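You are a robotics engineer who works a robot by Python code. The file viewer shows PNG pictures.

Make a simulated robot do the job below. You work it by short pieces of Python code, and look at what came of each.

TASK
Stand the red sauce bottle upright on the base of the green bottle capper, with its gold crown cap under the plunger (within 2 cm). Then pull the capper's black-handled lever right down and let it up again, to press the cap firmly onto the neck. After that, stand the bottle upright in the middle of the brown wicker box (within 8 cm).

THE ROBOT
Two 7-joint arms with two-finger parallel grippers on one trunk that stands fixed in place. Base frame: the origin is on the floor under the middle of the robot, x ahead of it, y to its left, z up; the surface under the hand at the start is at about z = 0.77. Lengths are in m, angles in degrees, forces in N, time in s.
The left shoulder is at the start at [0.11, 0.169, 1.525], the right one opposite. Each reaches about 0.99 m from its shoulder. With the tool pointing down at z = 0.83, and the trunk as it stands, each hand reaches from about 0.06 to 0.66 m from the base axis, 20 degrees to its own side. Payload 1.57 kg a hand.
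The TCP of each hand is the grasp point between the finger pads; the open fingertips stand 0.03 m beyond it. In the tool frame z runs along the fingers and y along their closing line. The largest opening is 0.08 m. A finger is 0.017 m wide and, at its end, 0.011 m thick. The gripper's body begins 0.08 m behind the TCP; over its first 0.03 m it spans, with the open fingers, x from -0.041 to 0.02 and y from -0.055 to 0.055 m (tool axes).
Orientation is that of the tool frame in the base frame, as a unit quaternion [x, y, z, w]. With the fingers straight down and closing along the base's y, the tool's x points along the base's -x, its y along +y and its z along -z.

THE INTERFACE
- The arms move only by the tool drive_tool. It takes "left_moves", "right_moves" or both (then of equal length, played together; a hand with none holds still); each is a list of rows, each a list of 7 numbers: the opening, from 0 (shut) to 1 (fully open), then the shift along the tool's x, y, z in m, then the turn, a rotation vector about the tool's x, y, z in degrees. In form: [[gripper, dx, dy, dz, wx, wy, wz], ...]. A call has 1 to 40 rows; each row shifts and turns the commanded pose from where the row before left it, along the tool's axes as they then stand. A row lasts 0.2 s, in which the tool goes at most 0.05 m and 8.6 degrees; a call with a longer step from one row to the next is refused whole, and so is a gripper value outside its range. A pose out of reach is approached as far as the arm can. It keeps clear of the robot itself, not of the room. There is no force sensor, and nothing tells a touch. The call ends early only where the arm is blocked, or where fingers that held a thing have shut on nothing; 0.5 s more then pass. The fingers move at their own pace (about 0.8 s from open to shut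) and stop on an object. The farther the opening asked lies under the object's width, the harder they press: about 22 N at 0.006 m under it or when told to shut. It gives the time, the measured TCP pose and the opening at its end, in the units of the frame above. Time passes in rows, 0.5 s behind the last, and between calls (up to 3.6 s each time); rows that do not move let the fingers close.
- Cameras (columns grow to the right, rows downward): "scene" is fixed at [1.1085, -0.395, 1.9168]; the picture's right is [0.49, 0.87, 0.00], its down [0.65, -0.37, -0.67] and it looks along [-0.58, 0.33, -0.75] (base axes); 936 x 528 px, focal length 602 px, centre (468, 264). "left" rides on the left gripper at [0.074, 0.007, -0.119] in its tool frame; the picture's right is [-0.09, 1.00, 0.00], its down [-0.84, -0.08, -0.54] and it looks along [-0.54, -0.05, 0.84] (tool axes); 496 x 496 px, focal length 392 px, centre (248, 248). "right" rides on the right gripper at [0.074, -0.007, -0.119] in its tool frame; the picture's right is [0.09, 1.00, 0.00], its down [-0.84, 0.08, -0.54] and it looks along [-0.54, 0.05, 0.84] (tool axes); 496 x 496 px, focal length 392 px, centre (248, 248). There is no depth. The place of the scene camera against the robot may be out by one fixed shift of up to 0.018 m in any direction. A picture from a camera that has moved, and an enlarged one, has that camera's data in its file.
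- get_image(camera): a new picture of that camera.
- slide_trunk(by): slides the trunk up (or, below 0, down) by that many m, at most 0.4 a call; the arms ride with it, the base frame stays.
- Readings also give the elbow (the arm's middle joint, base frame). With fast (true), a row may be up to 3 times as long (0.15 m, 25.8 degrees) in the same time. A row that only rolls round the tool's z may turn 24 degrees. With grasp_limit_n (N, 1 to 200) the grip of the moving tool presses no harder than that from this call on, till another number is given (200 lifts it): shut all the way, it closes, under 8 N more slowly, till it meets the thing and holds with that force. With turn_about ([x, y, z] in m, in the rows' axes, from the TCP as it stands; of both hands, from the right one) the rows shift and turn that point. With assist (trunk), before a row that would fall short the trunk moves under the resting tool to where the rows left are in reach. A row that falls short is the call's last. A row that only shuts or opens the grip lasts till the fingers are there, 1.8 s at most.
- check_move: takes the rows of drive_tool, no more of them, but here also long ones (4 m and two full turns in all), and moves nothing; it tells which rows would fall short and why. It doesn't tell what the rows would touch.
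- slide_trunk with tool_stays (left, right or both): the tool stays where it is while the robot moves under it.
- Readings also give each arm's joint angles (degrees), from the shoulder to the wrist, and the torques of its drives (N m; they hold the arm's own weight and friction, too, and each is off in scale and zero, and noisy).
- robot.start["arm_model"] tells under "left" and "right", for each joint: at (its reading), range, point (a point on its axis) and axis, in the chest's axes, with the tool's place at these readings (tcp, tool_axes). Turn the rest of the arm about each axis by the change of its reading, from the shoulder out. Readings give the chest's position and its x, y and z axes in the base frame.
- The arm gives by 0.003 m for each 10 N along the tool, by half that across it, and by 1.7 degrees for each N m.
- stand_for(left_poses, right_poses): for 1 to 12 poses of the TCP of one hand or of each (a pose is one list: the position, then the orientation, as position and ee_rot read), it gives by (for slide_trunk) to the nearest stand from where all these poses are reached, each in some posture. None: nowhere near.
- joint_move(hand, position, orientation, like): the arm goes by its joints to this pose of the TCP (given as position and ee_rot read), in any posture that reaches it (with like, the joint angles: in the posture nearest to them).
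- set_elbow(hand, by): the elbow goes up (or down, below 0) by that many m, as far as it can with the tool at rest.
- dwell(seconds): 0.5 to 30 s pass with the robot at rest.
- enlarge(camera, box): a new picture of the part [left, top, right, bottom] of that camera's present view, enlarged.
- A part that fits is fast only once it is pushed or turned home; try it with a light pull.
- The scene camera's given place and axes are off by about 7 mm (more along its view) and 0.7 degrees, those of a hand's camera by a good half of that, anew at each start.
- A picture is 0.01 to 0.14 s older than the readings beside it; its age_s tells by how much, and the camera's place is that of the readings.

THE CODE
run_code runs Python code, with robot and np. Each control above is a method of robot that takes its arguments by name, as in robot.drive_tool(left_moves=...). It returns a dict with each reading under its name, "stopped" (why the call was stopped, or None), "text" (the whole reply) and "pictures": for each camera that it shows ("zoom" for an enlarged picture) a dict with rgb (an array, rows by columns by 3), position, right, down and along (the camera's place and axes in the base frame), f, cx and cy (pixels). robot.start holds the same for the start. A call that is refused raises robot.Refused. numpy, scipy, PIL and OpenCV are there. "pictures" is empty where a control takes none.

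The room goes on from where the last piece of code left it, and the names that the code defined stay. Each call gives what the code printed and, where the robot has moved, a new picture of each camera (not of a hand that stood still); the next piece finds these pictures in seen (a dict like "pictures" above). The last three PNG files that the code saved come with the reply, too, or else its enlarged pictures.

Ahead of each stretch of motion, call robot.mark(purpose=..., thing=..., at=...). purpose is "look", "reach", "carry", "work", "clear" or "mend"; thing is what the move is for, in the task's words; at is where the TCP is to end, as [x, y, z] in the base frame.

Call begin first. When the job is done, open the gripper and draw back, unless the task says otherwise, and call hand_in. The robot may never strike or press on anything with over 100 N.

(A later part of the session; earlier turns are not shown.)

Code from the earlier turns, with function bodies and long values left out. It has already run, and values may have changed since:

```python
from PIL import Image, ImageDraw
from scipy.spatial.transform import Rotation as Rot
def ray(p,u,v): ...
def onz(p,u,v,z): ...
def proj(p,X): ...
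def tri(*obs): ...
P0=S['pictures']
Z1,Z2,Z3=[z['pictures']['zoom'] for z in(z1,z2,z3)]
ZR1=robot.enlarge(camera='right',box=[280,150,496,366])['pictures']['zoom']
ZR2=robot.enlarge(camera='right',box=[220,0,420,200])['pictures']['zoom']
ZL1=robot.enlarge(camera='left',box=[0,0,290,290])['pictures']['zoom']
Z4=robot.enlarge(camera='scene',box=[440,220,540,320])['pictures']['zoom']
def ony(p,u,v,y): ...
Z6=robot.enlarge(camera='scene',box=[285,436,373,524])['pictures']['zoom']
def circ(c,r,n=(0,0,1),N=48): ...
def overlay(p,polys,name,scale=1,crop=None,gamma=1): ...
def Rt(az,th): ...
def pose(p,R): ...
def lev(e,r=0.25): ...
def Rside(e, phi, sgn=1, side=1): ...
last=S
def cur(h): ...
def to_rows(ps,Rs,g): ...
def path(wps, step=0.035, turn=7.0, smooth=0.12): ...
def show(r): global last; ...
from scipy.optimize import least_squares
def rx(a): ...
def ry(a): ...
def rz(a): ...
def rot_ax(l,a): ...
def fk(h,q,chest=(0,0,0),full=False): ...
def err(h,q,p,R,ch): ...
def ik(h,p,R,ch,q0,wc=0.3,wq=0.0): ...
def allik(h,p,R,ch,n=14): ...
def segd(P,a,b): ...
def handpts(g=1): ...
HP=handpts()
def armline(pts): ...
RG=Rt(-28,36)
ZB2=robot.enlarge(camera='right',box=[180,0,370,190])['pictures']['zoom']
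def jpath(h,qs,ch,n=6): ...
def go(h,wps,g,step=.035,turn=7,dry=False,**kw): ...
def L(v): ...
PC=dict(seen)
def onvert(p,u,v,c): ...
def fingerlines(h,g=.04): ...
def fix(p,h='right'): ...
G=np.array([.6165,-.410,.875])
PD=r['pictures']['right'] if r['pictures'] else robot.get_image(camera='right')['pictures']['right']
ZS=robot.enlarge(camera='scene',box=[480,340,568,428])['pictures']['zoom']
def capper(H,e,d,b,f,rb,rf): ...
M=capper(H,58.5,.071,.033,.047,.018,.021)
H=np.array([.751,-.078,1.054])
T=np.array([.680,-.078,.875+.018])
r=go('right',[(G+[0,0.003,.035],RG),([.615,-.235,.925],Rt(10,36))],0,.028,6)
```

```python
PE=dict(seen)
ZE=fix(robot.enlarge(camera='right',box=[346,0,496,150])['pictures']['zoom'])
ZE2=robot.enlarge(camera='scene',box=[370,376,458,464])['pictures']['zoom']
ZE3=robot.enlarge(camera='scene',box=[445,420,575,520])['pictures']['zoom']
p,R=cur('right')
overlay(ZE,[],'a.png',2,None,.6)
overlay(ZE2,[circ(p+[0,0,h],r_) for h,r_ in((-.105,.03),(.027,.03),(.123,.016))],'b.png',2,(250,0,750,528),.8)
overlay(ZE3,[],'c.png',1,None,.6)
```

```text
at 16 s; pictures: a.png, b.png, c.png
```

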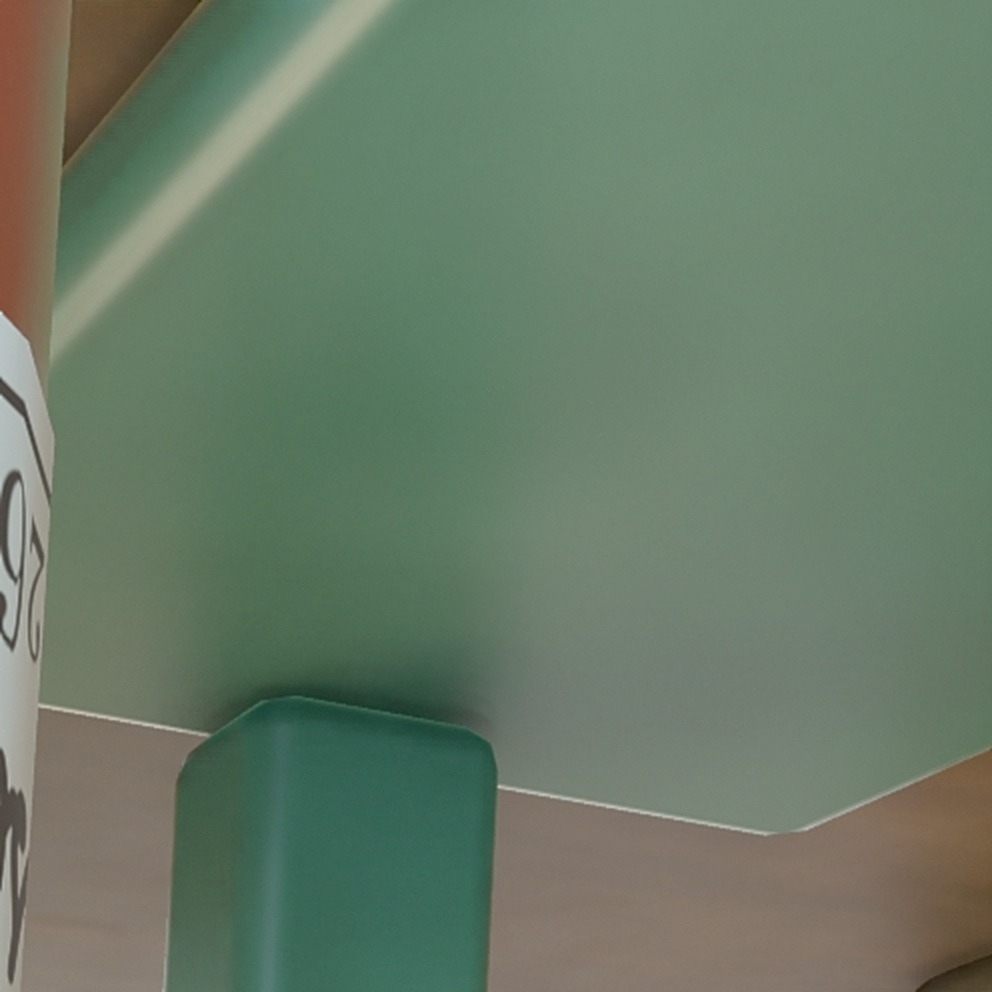

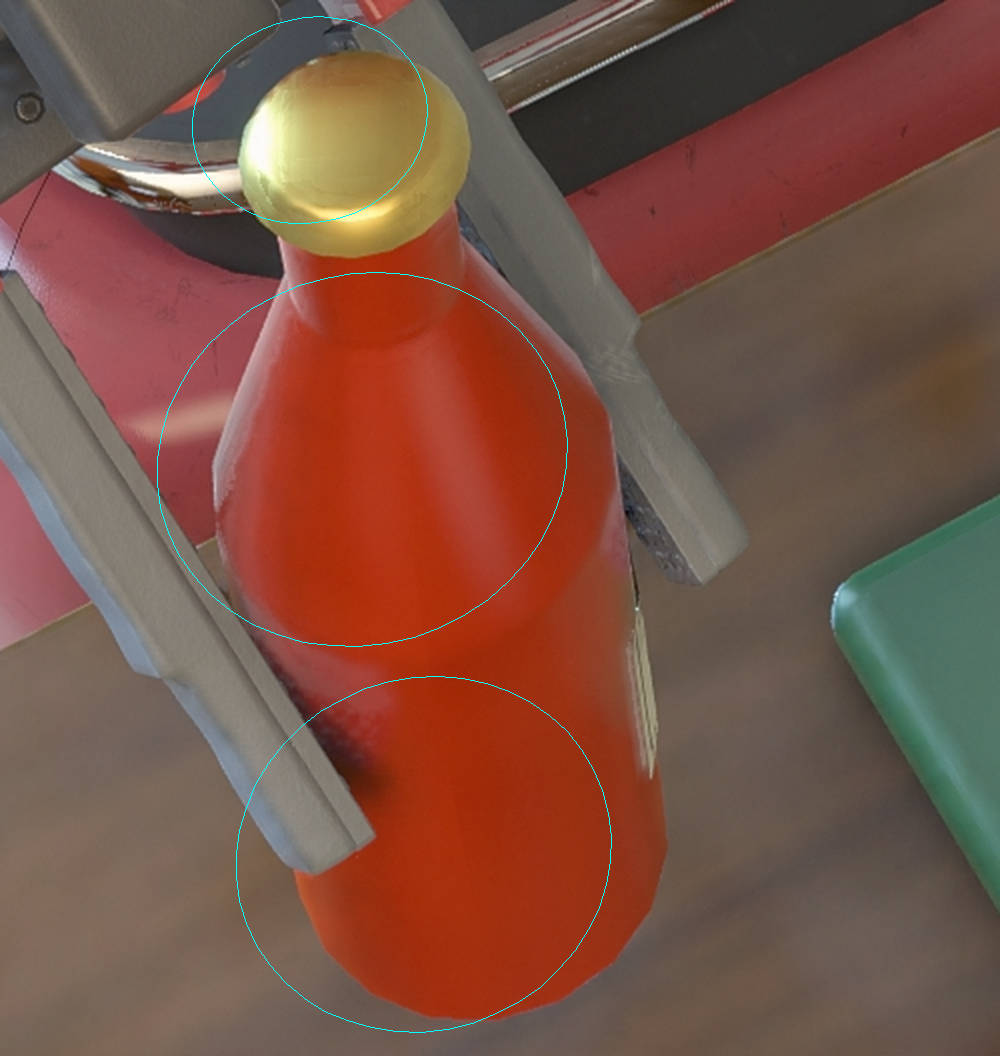

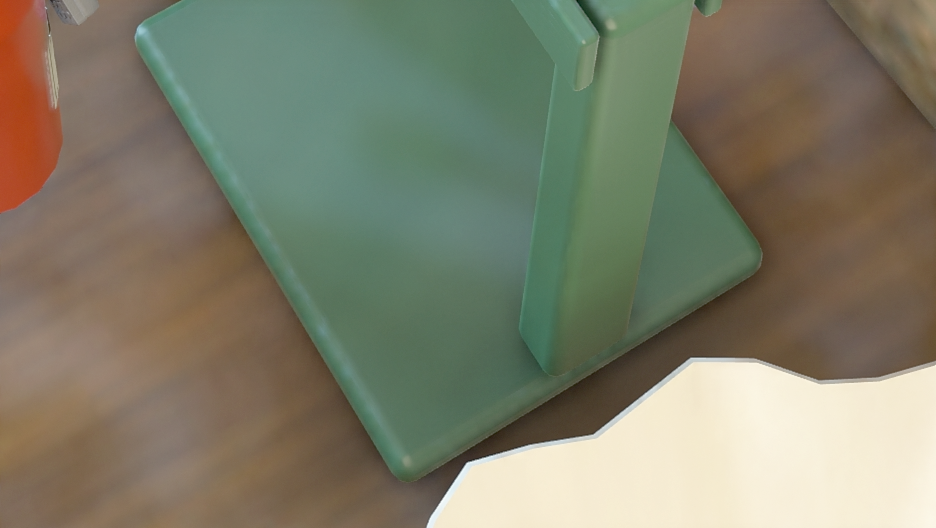

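```python
print(ony(ZE,100/2,122/2,-.154),ony(ZE,85/2,305/2,-.153))
obs={ # name: [(camgroup,pic,u,v)]
'b1':[('s',ZE3,136,27),('r',ZR2,113,25),('l',ZL1,8,64)],
'b2':[('s',ZS,250+280/2,608/2),('r',ZR2,447,59),('l',ZL1,198,43),('l',PC['left'],85,30)],
'b3':[('s',ZE3,405,470),('r',ZR2,78,430),('l',ZL1,95,295),('l',PC['left'],18,205)],
'b4':[('s',ZE3,763,250),('r',ZR2,346,453),('l',ZL1,250,283),('rf',ZE,392,418),('l',PC['left'],127,197)],
'post':[('s',ZE3,519,334),('r',ZR2,183,405),('rf',ZE,139,346),('l',ZL1,152,267)],
'ch1':[('s',ZS,250+335/2,715/2),('r',ZR1,116,248)],
'ch1o':[('s',ZS,250+298/2,738/2),('r',ZR1,106,248)],
'ch1b':[('s',ZS,250+289/2,845/2),('r',ZR1,92,198),('r',PE['right'],345,400)],
'ch2':[('s',Z3,478,434),('r',ZR1,77,375)],
'ch3':[('s',ZS,250+630/2,556/2),('l',ZL1,28,381)],
'ch4':[('s',ZS,250+865/2,868/2),('l',ZL1,65,462)],
'cap':[('s',Z6,374,106),('r',ZB2,90,82),('r',PC['right'],220.5,361.5)],
'x1':[('s',Z1,571,246),('l',P0['left'],173,122),('l',PC['left'],152,161)],
'x2':[('s',Z1,695,170),('l',P0['left'],360,92),('l',PC['left'],397,123)],
'x4':[('s',Z1,692,381),('l',P0['left'],208,269),('l',PC['left'],197,334)],
}
names=list(obs);X0=np.array([tri(*[(o[1],o[2],o[3]) for o in obs[n]])[0] for n in names])
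def adj(p,v):
    A=np.c_[p['right'],p['down'],p['along']];B=A@Rot.from_rotvec(np.radians(v[3:])).as_matrix()
    q=dict(p);q['position']=np.array(p['position'])+A@v[:3];q['right'],q['down'],q['along']=B.T;return q
pE,RE=cur('right');pG=np.array([0.6163,-0.4089,0.8752]);RGm=Rot.from_quat([0.213,0.866,-0.109,0.44])
pC=np.array([0.5432,-0.3609,0.934]);RC=Rot.from_quat([0.218,0.863,-0.112,0.441]);pCl=np.array([0.6549,0.1688,1.1507]);RCl=Rot.from_quat([0,1,-.001,-.001])
def res(x):
    cs={'s':x[:6],'r':x[6:12],'l':x[12:18]};cs['rf']=cs['r']+[.0027,0,0,0,0,0];X=x[18:].reshape(-1,3);o=[]
    def e(g,p,P,u,v,sig=.0015):
        q=adj(p,cs[g]);o.extend((proj(q,P)-[u,v])/q['f']*((P-q['position'])@q['along'])/sig)
    for n,P in zip(names,X):
        for g,p,u,v in obs[n]: e(g,p,P,u,v)
    e('s',ZE2,pE+RE.apply(RGm.inv().apply(X[names.index('cap')]-pG)),250+354/2,156/2)
    e('s',ZE2,pE+RE.apply([-.008,.03,.029]),250+697/2,572/2);e('s',ZE2,pE+RE.apply([-.008,-.03,.029]),250+373/2,830/2)
    e('r',PC['right'],pC+RC.apply([0,0,.029]),(357+348+152+154)/4,(201+234+183+218)/4,.001)
    e('l',PC['left'],pCl+RCl.apply([0,0,.029]),(300+318+710+706)/8,(410+478+375+445)/8,.001)
    o.extend(x[:6]/[.01,.01,.014,.5,.5,.5]);o.extend(x[6:18]/([.003]*3+[.3]*3+[.003]*3+[.3]*3))
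    return np.array(o)
sol=least_squares(res,np.r_[np.zeros(18),X0.ravel()],loss='soft_l1',x_scale=np.r_[([.01]*3+[1]*3)*3,[.01]*X0.size])
CS={'scene':sol.x[:6],'right':sol.x[6:12],'left':sol.x[12:18]};print(CS,np.sqrt(np.mean(sol.fun**2)))
for n,P in zip(names,sol.x[18:].reshape(-1,3)): print(n,P)
XX=dict(zip(names,sol.x[18:].reshape(-1,3)));Y=(XX['ch2'][1]+XX['ch4'][1])/2
print('hinge',ony(adj(ZS,CS['scene']),250+517/2,787/2,Y),'plunger back',ony(adj(ZS,CS['scene']),250+298/2,282/2,Y),'tip',ony(adj(Z4,CS['scene']),428,68,Y),ony(adj(Z4,CS['scene']),505,366,Y))
```

```text
[ 0.706  -0.154   0.7675] [ 0.7089 -0.153   0.7842]
{'scene': array([-0.0001, -0.0008, -0.0034, -0.1372, -0.0715,  0.927 ]), 'right': array([-0.002 , -0.0018,  0.0028,  0.1192, -0.2389, -0.0081]), 'left': array([-0.0026, -0.002 ,  0.0009,  0.3829,  0.0416, -0.2277])} 1.587895177393571
b1 [ 0.5933 -0.1588  0.7884]
b2 [ 0.5923 -0.0046  0.7877]
b3 [ 0.7869 -0.1578  0.7884]
b4 [ 0.7863 -0.006   0.7904]
post [ 0.7669 -0.0971  0.7883]
ch1 [ 0.7366 -0.1036  1.066 ]
ch1o [ 0.7367 -0.1081  1.0658]
ch1b [ 0.742  -0.1098  1.0244]
ch2 [ 0.7906 -0.1074  1.0657]
ch3 [ 0.7366 -0.0563  1.0665]
ch4 [ 0.7903 -0.0562  1.067 ]
cap [ 0.6189 -0.4115  0.9938]
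x1 [0.6825 0.0856 0.9634]
x2 [0.6704 0.2814 0.9577]
x4 [0.8739 0.0931 0.9644]
hinge [ 0.7504 -0.0818  1.0487] plunger back [ 0.6933 -0.0818  1.0953] tip [ 0.5981 -0.0818  1.309 ] [ 0.6408 -0.0818  1.2272]
at 16 s; pictures: none, as the robot has not moved
```

```python
q=adj(ZE,CS['right']+[.0027,0,0,0,0,0]);print(ony(q,100/2,122/2,-.1585),ony(q,85/2,305/2,-.157))
H=np.array([.7504,-.082,1.049]);Y=-.082
T=np.array([.680,-.0815,.875+.0165])
robot.mark(purpose='carry',thing='red sauce bottle',at=L(T))
RP=Rt(32,36)
ps,Rs=path([cur('right'),(T+[-.006,-.012,.026],Rt(30,36)),(T+[0,0,.012],RP)],.028,6)
ps+=[T+[0,0,z] for z in(.006,.002,0)];Rs+=[RP]*3
print(np.array(ps))
rows=to_rows(ps,Rs,0);c=robot.check_move(right_moves=rows)['text'];print(c);assert c.startswith('every')
r=robot.drive_tool(right_moves=rows);show(r)
ZF=robot.enlarge(camera='scene',box=[440,360,570,500])['pictures']['zoom']
```

```text
[ 0.6997 -0.1585  0.7717] [ 0.7036 -0.157   0.7871]
[[ 0.6156 -0.2363  0.9246]
 [ 0.621  -0.2218  0.9246]
 [ 0.6313 -0.1945  0.9243]
 [ 0.6411 -0.1696  0.9238]
 [ 0.6505 -0.1467  0.9228]
 [ 0.6594 -0.1258  0.9213]
 [ 0.668  -0.1065  0.9193]
 [ 0.6762 -0.0889  0.9143]
 [ 0.68   -0.0815  0.9035]
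 [ 0.68   -0.0815  0.8975]
 [ 0.68   -0.0815  0.8935]
 [ 0.68   -0.0815  0.8915]]
every row is in reach
stopped None t 18.7
left [0.6532, 0.1691, 1.1495] [0.0, 1.0, -0.001, -0.001] gap 0.0799 q [47.8, 37.1, -29.4, 4.8, 20.8, -39.6, 19.7] tau [-0.25, 9.26, 3.11, 3.43, 0.05, -0.11, 0.04] elb [0.4713, 0.2347, 1.3654]
right [0.6805, -0.0802, 0.893] [-0.245, 0.858, 0.123, 0.435] gap 0.0599 q [-16.2, 4.6, 22.4, 23.4, 58.4, -17.9, -15.8] tau [0.14, 14.13, 3.46, 6.76, 0.26, 2.02, 0.0] elb [0.3247, -0.2539, 1.0129]
chest [0.0052, 0.0003, 1.3214]
at 19 s; pictures: scene, right, 171_zoom.png
```

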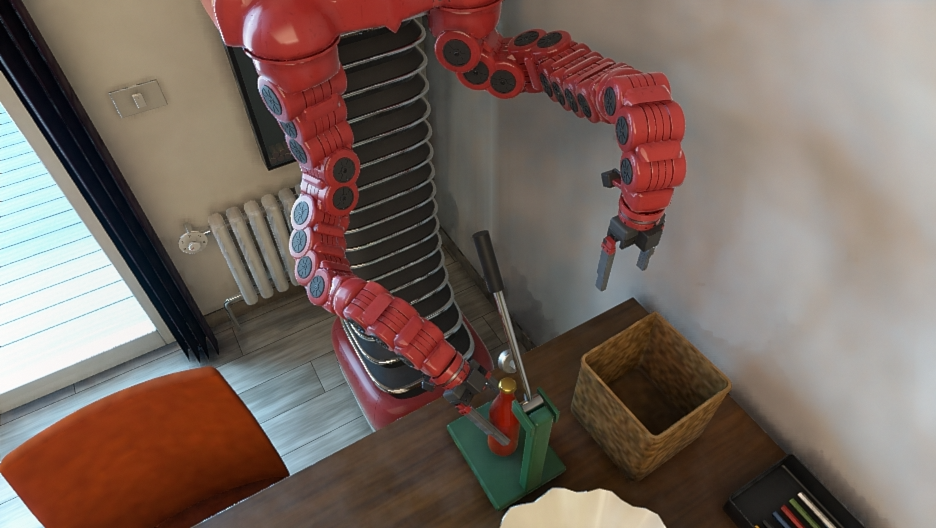

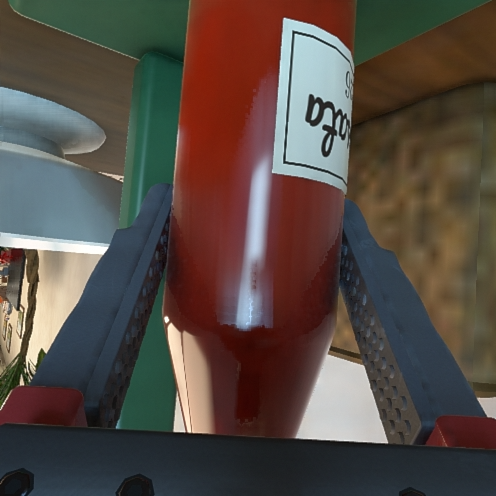

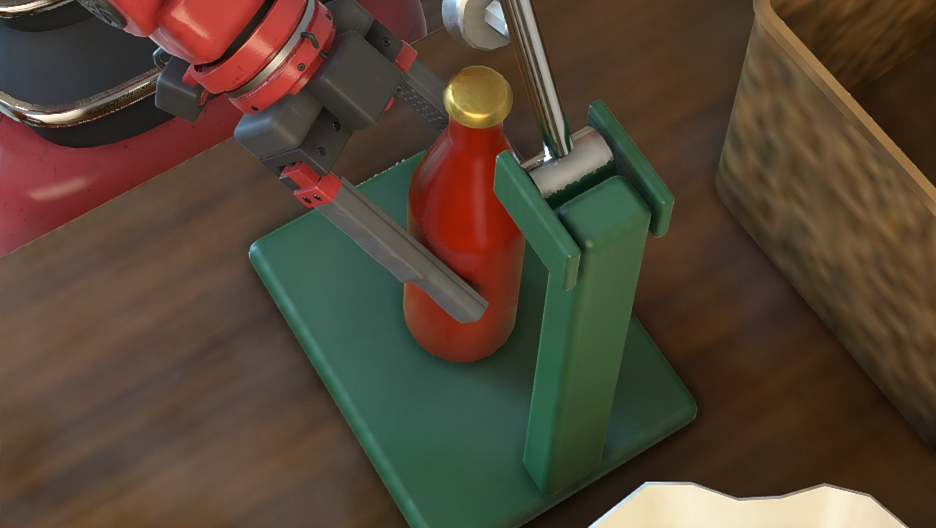

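```python
print('cap',onz(adj(ZF,CS['scene']),478,98,.9938+.018))
def arc(e0,e1,n,r_,phi,sgn):
    es=np.linspace(e0,e1,n+1)[1:];return [(lev(e,r_),Rside(e,phi,sgn,1)) for e in es]
p0,R0=cur('right')
for sgn in(1,-1):
  for phi in(0,10,20,30):
    RL=Rside(60,phi,sgn,1);PL=lev(60,.262)
    wps=[(p0,R0),(p0-.11*R0.apply([0,0,1]),R0),(PL-.085*RL.apply([0,0,1]),RL),(PL,RL)]+arc(60,-8,7,.262,phi,sgn)
    rows=to_rows([w[0] for w in wps],[w[1] for w in wps],1)
    print(sgn,phi,np.round(rows[1][4:]),robot.check_move(right_moves=rows)['text'])
```

```text
cap [ 0.6844 -0.0816  1.0118]
1 0 [-57.  56. 113.] right hand would fall short: row 2, 3, 4, 5, 6 (row 2: joint 6 at its end (1 is at the shoulder); short by 0.16 m and 69.0 degrees; another posture of the arm reaches the last pose; with assist the robot looks for a place from which the rows are in reach)
1 10 [-46.  50. 115.] right hand would fall short: row 2, 3, 4 (row 2: joint 6 at its end (1 is at the shoulder); short by 0.144 m and 58.0 degrees; another posture of the arm reaches the last pose; with assist the robot looks for a place from which the rows are in reach)
1 20 [-35.  44. 117.] right hand would fall short: row 2, 3 (row 2: joint 6 at its end (1 is at the shoulder); short by 0.115 m and 43.0 degrees; another posture of the arm reaches the last pose; with assist the robot looks for a place from which the rows are in reach)
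1 30 [-24.  38. 119.] right hand would fall short: row 2 (row 2: joint 6 at its end (1 is at the shoulder); short by 0.086 m and 30.0 degrees; another posture of the arm reaches the last pose; with assist the robot looks for a place from which the rows are in reach)
-1 0 [-47. -48. -45.] right hand would fall short: row 10 (row 10: joint 6, 7 at its end (1 is at the shoulder); short by 0.008 m and 2.0 degrees; another posture of the arm reaches the last pose; with assist the robot looks for a place from which the rows are in reach)
-1 10 [-42. -39. -48.] every row is in reach
-1 20 [-38. -30. -51.] every row is in reach
-1 30 [-33. -21. -54.] right hand would fall short: row 2 (row 2: joint 6 at its end (1 is at the shoulder); short by 0.009 m and 2.0 degrees; another posture of the arm reaches the last pose; with assist the robot looks for a place from which the rows are in reach)
at 19 s; pictures: scene
```

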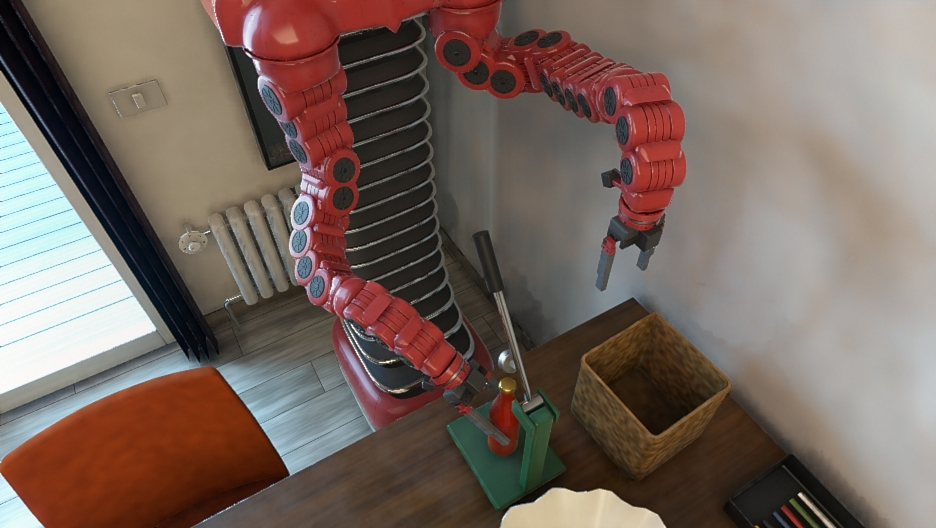

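```python
PHI=15;RR_=.262
B0,B1=np.array([.682,-.081,.79]),np.array([.682,-.081,1.02])
RL=Rside(60,PHI,-1,1);PL=lev(60,RR_);preL=PL-.085*RL.apply([0,0,1])
back=p0-.10*R0.apply([0,0,1])
wps=[(p0,R0),(p0-.05*R0.apply([0,0,1]),R0),(back,R0),(preL,RL)]
ps,Rs=path(wps,.035,7)
q=np.array(last['right_joint angles']);ch=np.array(last['chest position']);ok=True
for p,R in zip(ps,Rs):
    q,e=ik('right',p,R,ch,q,wq=.01);pts=fk('right',q,ch,True)[2];hp=p+R.apply(HP)
    d=(segd(hp,B0,B1).min(),segd(hp,H,lev(60,.3)).min(),segd(armline(pts),H,lev(60,.3)).min())
    ok&=d[0]>.036 and d[1]>.04 and d[2]>.1
    print(p,q.round(0),np.round(d,3))
rows=to_rows(ps,Rs,1)
w2=[(preL,RL),(PL,RL)]+arc(60,-12,12,RR_,PHI,-1)
print(robot.check_move(right_moves=rows+to_rows([w[0] for w in w2],[w[1] for w in w2],1))['text'],len(rows))
c=robot.check_move(right_moves=rows)['text']
if ok and c.startswith('every'):
    robot.mark(purpose='clear',thing='red sauce bottle',at=L(p0))
    r=robot.drive_tool(right_moves=[[1,0,0,0,0,0,0]]);show(r)
    robot.mark(purpose='reach',thing="capper's black-handled lever",at=L(PL))
    r=go('right',wps[1:],1)
```

```text
[ 0.6805 -0.0802  0.893 ] [-16.   5.  22.  23.  57. -18. -17.] [0.039 0.124 0.195]
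[ 0.6692 -0.0872  0.9028] [-13.   4.  22.  25.  58. -19. -15.] [0.039 0.13  0.203]
[ 0.6465 -0.1012  0.9223] [ -7.   3.  23.  27.  60. -20. -11.] [0.04  0.145 0.217]
[ 0.619  -0.1168  0.9411] [  2.   3.  24.  30.  63. -21.  -9.] [0.057 0.156 0.236]
[ 0.6115 -0.1258  0.963 ] [  7.   3.  23.  31.  69. -22. -13.] [0.066 0.146 0.24 ]
[ 0.6108 -0.1323  0.987 ] [ 11.   4.  22.  30.  77. -23. -24.] [0.067 0.129 0.24 ]
[ 0.6102 -0.1383  1.0123] [ 14.   5.  21.  30.  84. -24. -33.] [0.068 0.115 0.24 ]
[ 0.6097 -0.1437  1.0391] [ 17.   7.  20.  29.  91. -25. -41.] [0.07  0.103 0.239]
[ 0.6093 -0.1486  1.0674] [ 18.   9.  19.  28.  96. -27. -48.] [0.083 0.091 0.238]
[ 0.609  -0.1529  1.0973] [ 19.  10.  19.  26. 101. -29. -54.] [0.1   0.08  0.236]
[ 0.6088 -0.1565  1.129 ] [ 20.  12.  18.  25. 105. -31. -60.] [0.126 0.071 0.234]
[ 0.6086 -0.1594  1.1624] [ 19.  15.  17.  23. 108. -33. -64.] [0.155 0.063 0.233]
[ 0.6085 -0.1617  1.1978] [ 19.  17.  16.  21. 110. -35. -68.] [0.183 0.058 0.231]
[ 0.6084 -0.1632  1.2351] [ 19.  20.  14.  19. 111. -37. -72.] [0.215 0.057 0.23 ]
[ 0.6084 -0.164   1.2745] [ 20.  22.  12.  17. 110. -39. -76.] [0.248 0.061 0.231]
[ 0.6084 -0.1641  1.295 ] [ 42.  24.  -7.  15.  92. -39. -78.] [0.266 0.065 0.233]
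right hand would fall short: row 28 (row 28: joint 7 at its end (1 is at the shoulder); short by 0.016 m and 4.0 degrees; another posture of the arm reaches the last pose; with assist the robot looks for a place from which the rows are in reach) 15
stopped None t 20.2
left [0.653, 0.1691, 1.1495] [0.0, 1.0, -0.001, -0.001] gap 0.0799 q [47.7, 37.1, -29.4, 4.7, 20.8, -39.6, 19.6] tau [0.21, 9.4, 3.12, 3.26, 0.04, -0.05, 0.08] elb [0.4713, 0.2347, 1.3654]
right [0.6808, -0.0816, 0.8906] [-0.245, 0.857, 0.123, 0.435] gap 0.0794 q [-16.2, 4.6, 22.3, 23.2, 58.6, -17.8, -16.3] tau [1.19, 10.26, 3.47, 3.29, 0.26, 0.57, 0.02] elb [0.3246, -0.2546, 1.0087]
chest [0.0041, -0.0001, 1.3216]
15 every row is in reach
stopped None t 23.7
left [0.6548, 0.1694, 1.1485] [0.0, 1.0, 0.0, -0.001] gap 0.0799 q [47.8, 37.0, -29.5, 4.8, 20.7, -39.5, 19.7] tau [-0.06, 9.17, 3.46, 3.22, 0.06, -0.03, 0.05] elb [0.4713, 0.2347, 1.3654]
right [0.6054, -0.1634, 1.2952] [0.654, -0.43, -0.271, -0.56] gap 0.0794 q [30.7, 23.7, 2.8, 16.2, 102.8, -39.2, -75.6] tau [0.93, 14.46, -0.28, 1.43, 1.31, 0.51, 0.07] elb [0.4344, -0.3866, 1.2145]
chest [0.0044, 0.0003, 1.3214]
at 24 s; pictures: scene, right
```

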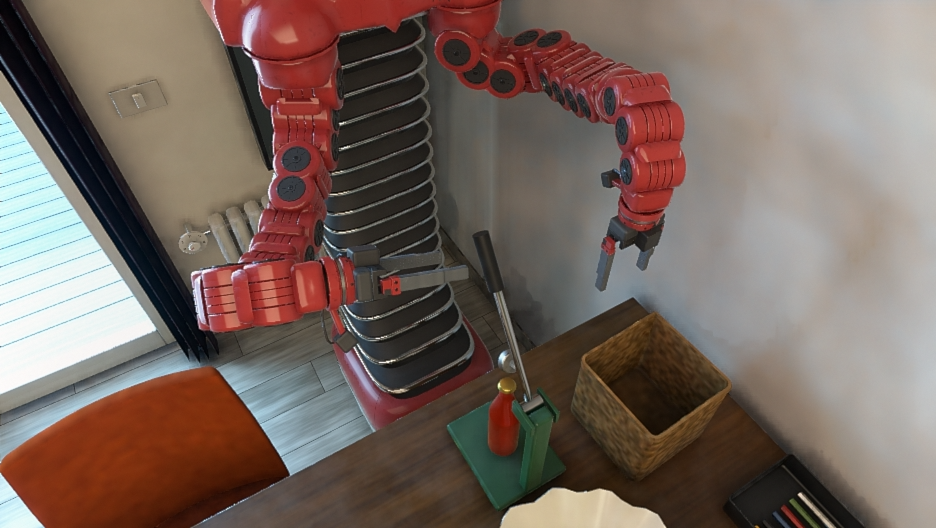

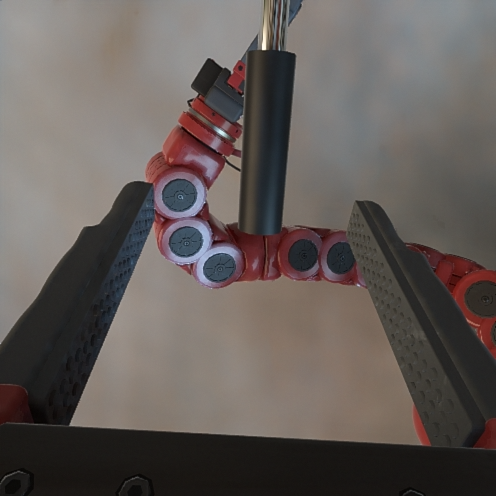

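```python
PF=dict(seen);q=adj(PF['right'],CS['right'])
a=ony(q,271,53,Y);b=ony(q,260,234,Y);c=ony(q,276,0,Y);print(a,b,c,np.linalg.norm(ony(q,247,52,Y)-ony(q,296,54,Y)))
for P in(a,b,c):
    d=P-H;print(np.linalg.norm(d),np.degrees(np.arctan2(d[2],-d[0])))
ZG=robot.enlarge(camera='scene',box=[445,220,533,308])['pictures']['zoom']
ZG2=robot.enlarge(camera='scene',box=[465,370,553,458])['pictures']['zoom']
```

```text
[ 0.6393 -0.082   1.2288] [ 0.5899 -0.082   1.3074] [ 0.6508 -0.082   1.209 ] 0.02424198872103476
0.2113823983556493 58.29515016955044
0.3041971102936377 58.14985104539955
0.18846740878206622 58.09576197667535
at 24 s; pictures: 188_zoom.png, 189_zoom.png
```

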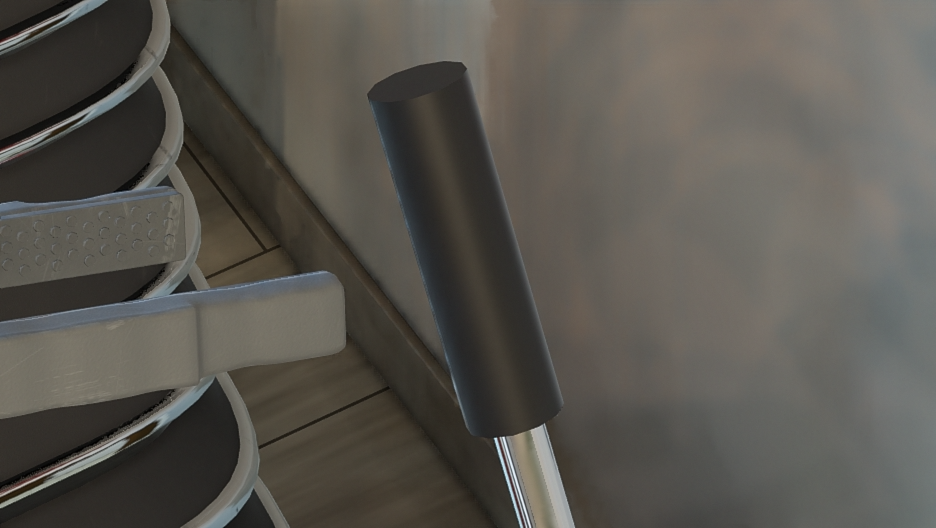

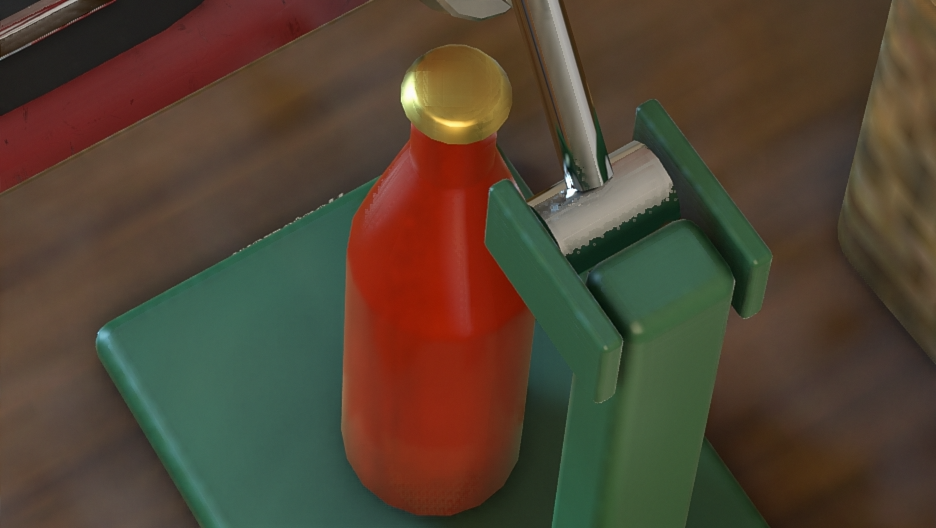

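```python
print(tri((q,260,234),(adj(ZG,CS['scene']),417,81)))
E0=58.3;RR_=.265
robot.mark(purpose='reach',thing="capper's black-handled lever",at=L(lev(E0,RR_)))
r=go('right',[(lev(E0,RR_),Rside(E0,PHI,-1,1))],[.9,.75,.62,.55],.03)
assert r['stopped'] is None
GH=.26
r=robot.drive_tool(right_moves=[[GH,0,0,0,0,0,0]]);show(r)
def ang():
    d=cur('right')[0]-H;return np.degrees(np.arctan2(d[2],-d[0])),np.hypot(d[0],d[2])
def swing(es,g=None):
    w=[cur('right')]+[(lev(e,RR_),Rside(e,PHI,-1,1)) for e in es]
    rows=to_rows([a for a,b in w],[b for a,b in w],GH if g is None else g)
    c=robot.check_move(right_moves=rows)['text'];print(c);assert c.startswith('every')
    r=robot.drive_tool(right_moves=rows);show(r);print('angle',ang());return r
print(ang())
assert .018<last['right_finger_gap']<.028
robot.mark(purpose='work',thing="capper's black-handled lever",at=L(lev(-3,RR_)))
r=swing([56,51,45,39,33,27,21,15,10,6,4])
ZH=robot.enlarge(camera='scene',box=[465,350,553,438])['pictures']['zoom']
```

```text
(array([ 0.5921, -0.0832,  1.3058]), [0.0024, 0.0024])
4 every row is in reach
stopped None t 24.9
left [0.6549, 0.1695, 1.1485] [0.0, 1.0, -0.001, -0.001] gap 0.0799 q [47.8, 37.0, -29.5, 4.8, 20.7, -39.5, 19.7] tau [0.47, 8.99, 3.04, 3.15, 0.05, -0.03, 0.11] elb [0.4724, 0.2391, 1.3701]
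right [0.6135, -0.0819, 1.2754] [0.657, -0.422, -0.26, -0.568] gap 0.0436 q [24.3, 20.9, 0.7, 19.7, 96.3, -36.8, -72.1] tau [0.55, 14.47, -0.91, 2.03, 1.05, 0.55, 0.08] elb [0.4495, -0.33, 1.1826]
chest [0.0045, 0.0007, 1.3214]
stopped None t 25.8
left [0.6547, 0.1695, 1.1487] [0.0, 1.0, -0.001, -0.001] gap 0.0799 q [47.7, 37.1, -29.4, 4.7, 20.7, -39.5, 19.6] tau [-0.23, 9.32, 3.04, 3.69, 0.01, -0.07, 0.05] elb [0.4724, 0.2391, 1.3701]
right [0.6108, -0.0823, 1.2734] [0.656, -0.42, -0.263, -0.569] gap 0.0248 q [24.4, 20.7, 0.7, 19.8, 96.5, -36.7, -72.3] tau [1.11, 16.8, 0.01, 0.98, 0.69, 3.89, 0.18] elb [0.4488, -0.3291, 1.1778]
chest [0.0036, -0.0016, 1.3225]
(np.float64(58.114116880740454), np.float64(0.2642792462528983))
every row is in reach
stopped stopped in row 11 (right hand): the arm was blocked; the commanded pose is now the measured one t 28.6
left [0.6561, 0.1693, 1.148] [0.0, 1.0, -0.001, -0.003] gap 0.0799 q [47.1, 37.0, -29.1, 4.7, 20.4, -39.6, 19.5] tau [0.51, 9.49, 3.87, 1.07, 0.09, 0.33, 0.1] elb [0.4711, 0.2323, 1.3651]
right [0.4891, -0.082, 1.0849] [0.707, -0.127, 0.061, -0.694] gap 0.0253 q [31.7, 4.1, 5.1, 28.3, 107.6, -33.5, -139.7] tau [1.8, 8.43, -0.78, 2.74, 1.6, -0.23, -0.22] elb [0.2634, -0.3003, 0.9824]
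chest [0.0049, -0.0001, 1.3206]
angle (np.float64(7.822889322347208), np.float64(0.263754620812603))
at 29 s; pictures: scene, right, 195_zoom.png
```

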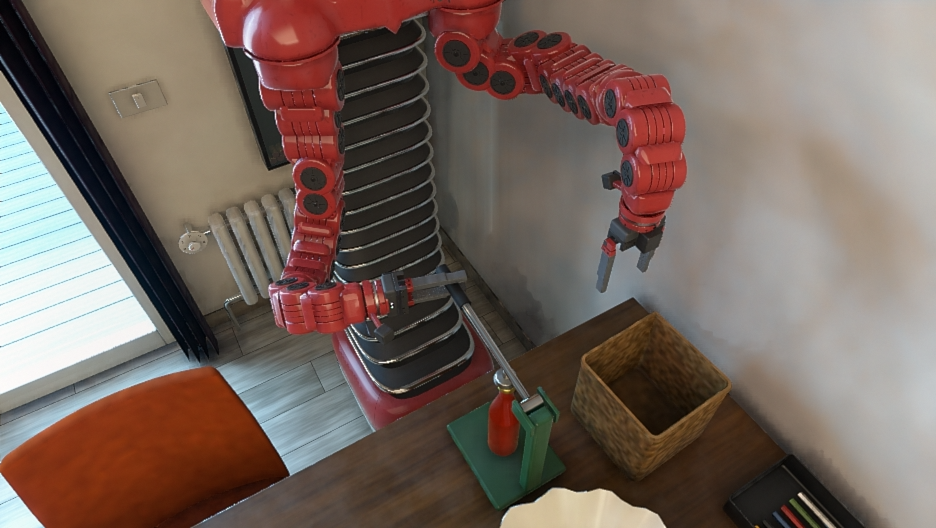

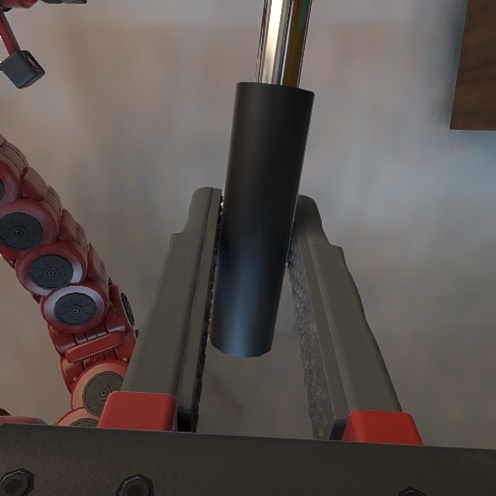

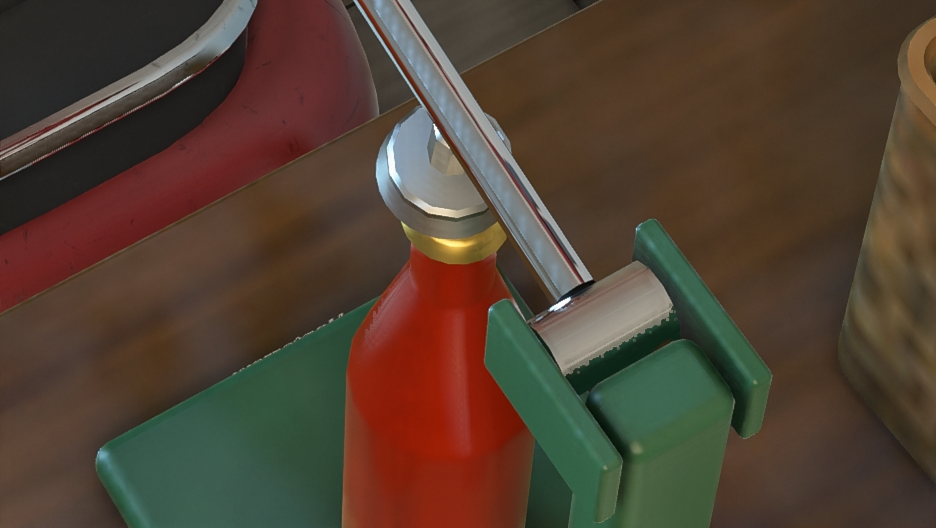

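```python
print(r['text'])
ZH2=robot.enlarge(camera='scene',box=[465,370,553,458])['pictures']['zoom']
a=Image.fromarray(ZG2['rgb']).crop((360,0,560,220)).resize((600,660),Image.LANCZOS);b=Image.fromarray(ZH2['rgb']).crop((360,0,560,220)).resize((600,660),Image.LANCZOS)
im=Image.new('RGB',(1200,660));im.paste(a,(0,0));im.paste(b,(600,0));im.save('a.png')
zq=adj(ZH,CS['scene'])
overlay(zq,capper(H,7.8,.069,.025,.037,.016,.019)+[circ((.6835,-.082,1.012),.016)],'b.png',3,(340,40,700,400),.8)
overlay(adj(ZS,CS['scene']),capper(H,58.3,.069,.025,.037,.016,.019),'c.png',2,(250,0,750,528),.8)
g=robot.get_image(camera='left');print(g['text'])
```

```text
clock: 28.6
left_position: [0.6561, 0.1693, 1.148]
left_ee_rot: [0.0, 1.0, -0.001, -0.003]
left_finger_gap: 0.0799
left_joint angles: [47.1, 37.0, -29.1, 4.7, 20.4, -39.6, 19.5]
left_joint torques: [0.51, 9.49, 3.87, 1.07, 0.09, 0.33, 0.1]
left_elbow: [0.4711, 0.2323, 1.3651]
right_position: [0.4891, -0.082, 1.0849]
right_ee_rot: [0.707, -0.127, 0.061, -0.694]
right_finger_gap: 0.0253
right_joint angles: [31.7, 4.1, 5.1, 28.3, 107.6, -33.5, -139.7]
right_joint torques: [1.8, 8.43, -0.78, 2.74, 1.6, -0.23, -0.22]
right_elbow: [0.2634, -0.3003, 0.9824]
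right joints allow a turn about the tool's z of: [330.0, -30.0]
trunk travel left (down, up): [-0.722, 0.168]
chest position: [0.0049, -0.0001, 1.3206]
chest axes: [[1.0, 0.0, -0.0041], [0.0, 1.0, 0.0001], [0.0041, -0.0001, 1.0]]
stopped in row 11 (right hand): the arm was blocked; the commanded pose is now the measured one
taken
at 29 s; pictures: a.png, b.png, c.png
```

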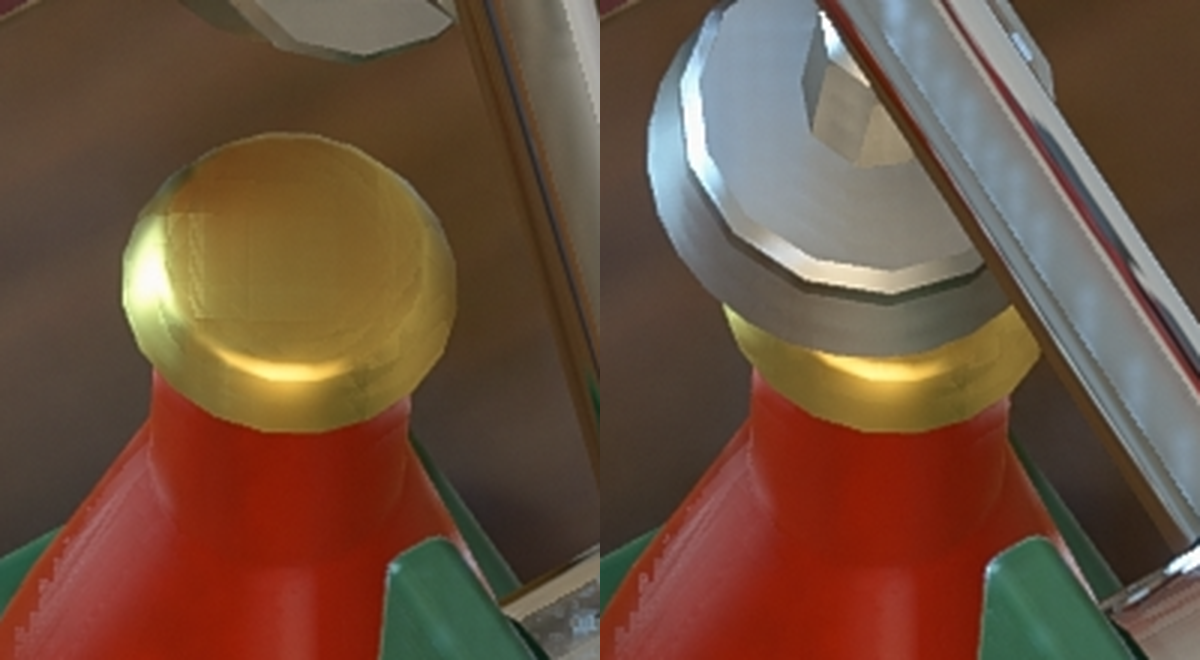

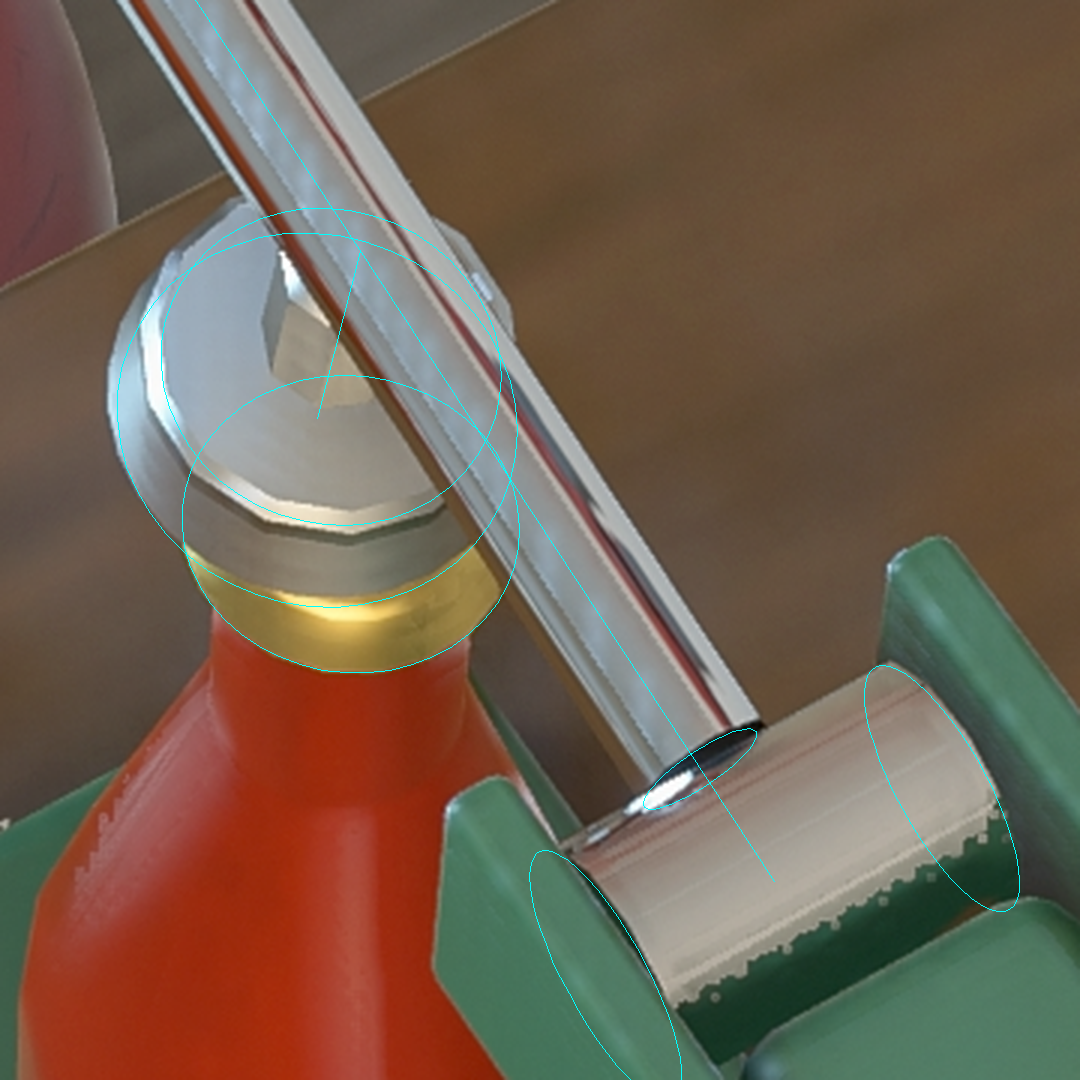

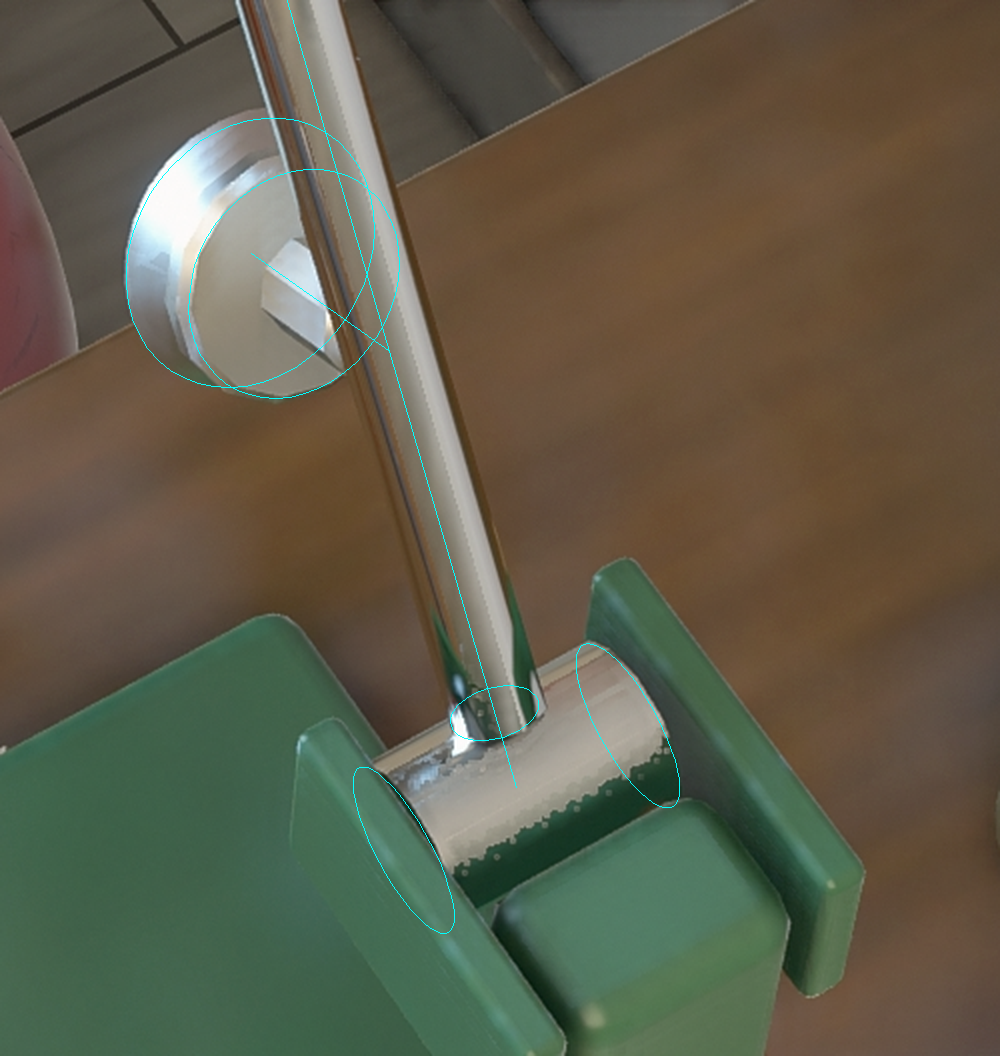

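```python
def step(de,n=2,g=None):
    p,R=cur('right');w=[(p,R)]
    for k in range(1,n+1):
        Q=Rot.from_rotvec([0,np.radians(de*k/n),0]);w.append((H+Q.apply(p-H),Q*R))
    rows=to_rows([a for a,b in w],[b for a,b in w],GH if g is None else g)
    r=robot.drive_tool(right_moves=rows);show(r);print('angle',ang());return r
def cmp(A,B,name,box=(360,0,560,220)):
    im=Image.new('RGB',(1200,660))
    for i,Z in enumerate((A,B)): im.paste(Image.fromarray(Z['rgb']).crop(box).resize((600,660),Image.LANCZOS),(600*i,0))
    im.save(name)
r=step(-1.2,3)
ZI=robot.enlarge(camera='scene',box=[465,370,553,458])['pictures']['zoom'];cmp(ZH2,ZI,'a.png')
```

```text
stopped None t 29.8
left [0.6556, 0.1697, 1.1488] [0.0, 1.0, -0.001, -0.001] gap 0.0799 q [47.5, 36.9, -29.4, 4.9, 20.3, -39.7, 19.6] tau [0.08, 9.25, 2.91, 3.31, 0.06, 0.0, 0.07] elb [0.4717, 0.2346, 1.367]
right [0.4894, -0.0824, 1.0831] [0.704, -0.121, 0.067, -0.697] gap 0.0253 q [31.9, 3.9, 4.8, 28.1, 107.2, -33.6, -141.7] tau [0.77, 2.52, 1.58, 2.13, 1.26, -5.62, -0.34] elb [0.2617, -0.2987, 0.9823]
chest [0.0054, 0.0006, 1.3218]
angle (np.float64(7.443607946970807), np.float64(0.26321817946334936))
at 30 s; pictures: scene, a.png
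```

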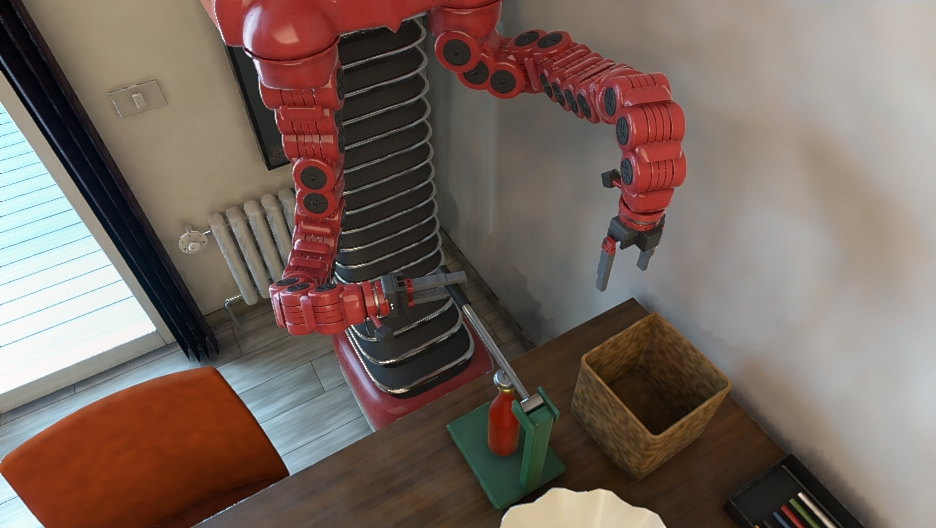

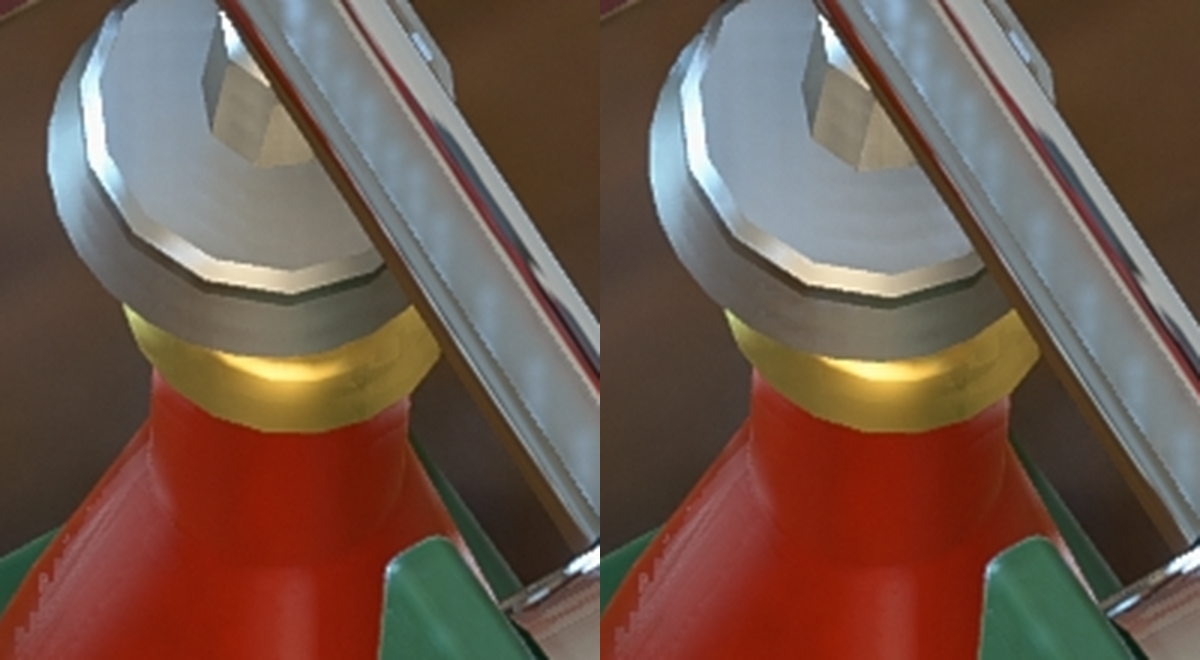

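```python
def jac(h):
    q=np.array(last[h+'_joint angles']);p=fk(h,q)[0]
    return np.array([(fk(h,q+np.eye(7)[i]*.01)[0]-p)/np.radians(.01) for i in range(7)])
print(jac('right')@np.array([.13,0,.99]))
r=step(-1.3,3,0.15)
ZI2=robot.enlarge(camera='scene',box=[465,370,553,458])['pictures']['zoom'];cmp(ZI,ZI2,'a.png')
```

```text
[ 0.0114  0.8538 -0.5329  0.5241  0.2221  0.5024  0.    ]
stopped None t 30.9
left [0.6553, 0.1699, 1.1485] [0.0, 1.0, -0.001, -0.001] gap 0.0799 q [47.5, 36.9, -29.4, 4.8, 20.3, -39.6, 19.6] tau [-0.23, 9.18, 3.24, 3.29, 0.0, 0.02, 0.01] elb [0.4685, 0.2328, 1.3678]
right [0.489, -0.0823, 1.0828] [0.701, -0.113, 0.075, -0.7] gap 0.0255 q [32.0, 3.9, 4.5, 27.9, 107.2, -33.7, -143.5] tau [0.57, -13.87, 11.11, -4.73, -2.24, -15.83, -0.52] elb [0.2599, -0.2921, 0.9803]
chest [0.0036, -0.0, 1.3213]
angle (np.float64(7.367679375906335), np.float64(0.2635761749475851))
at 31 s; pictures: scene, a.png
```

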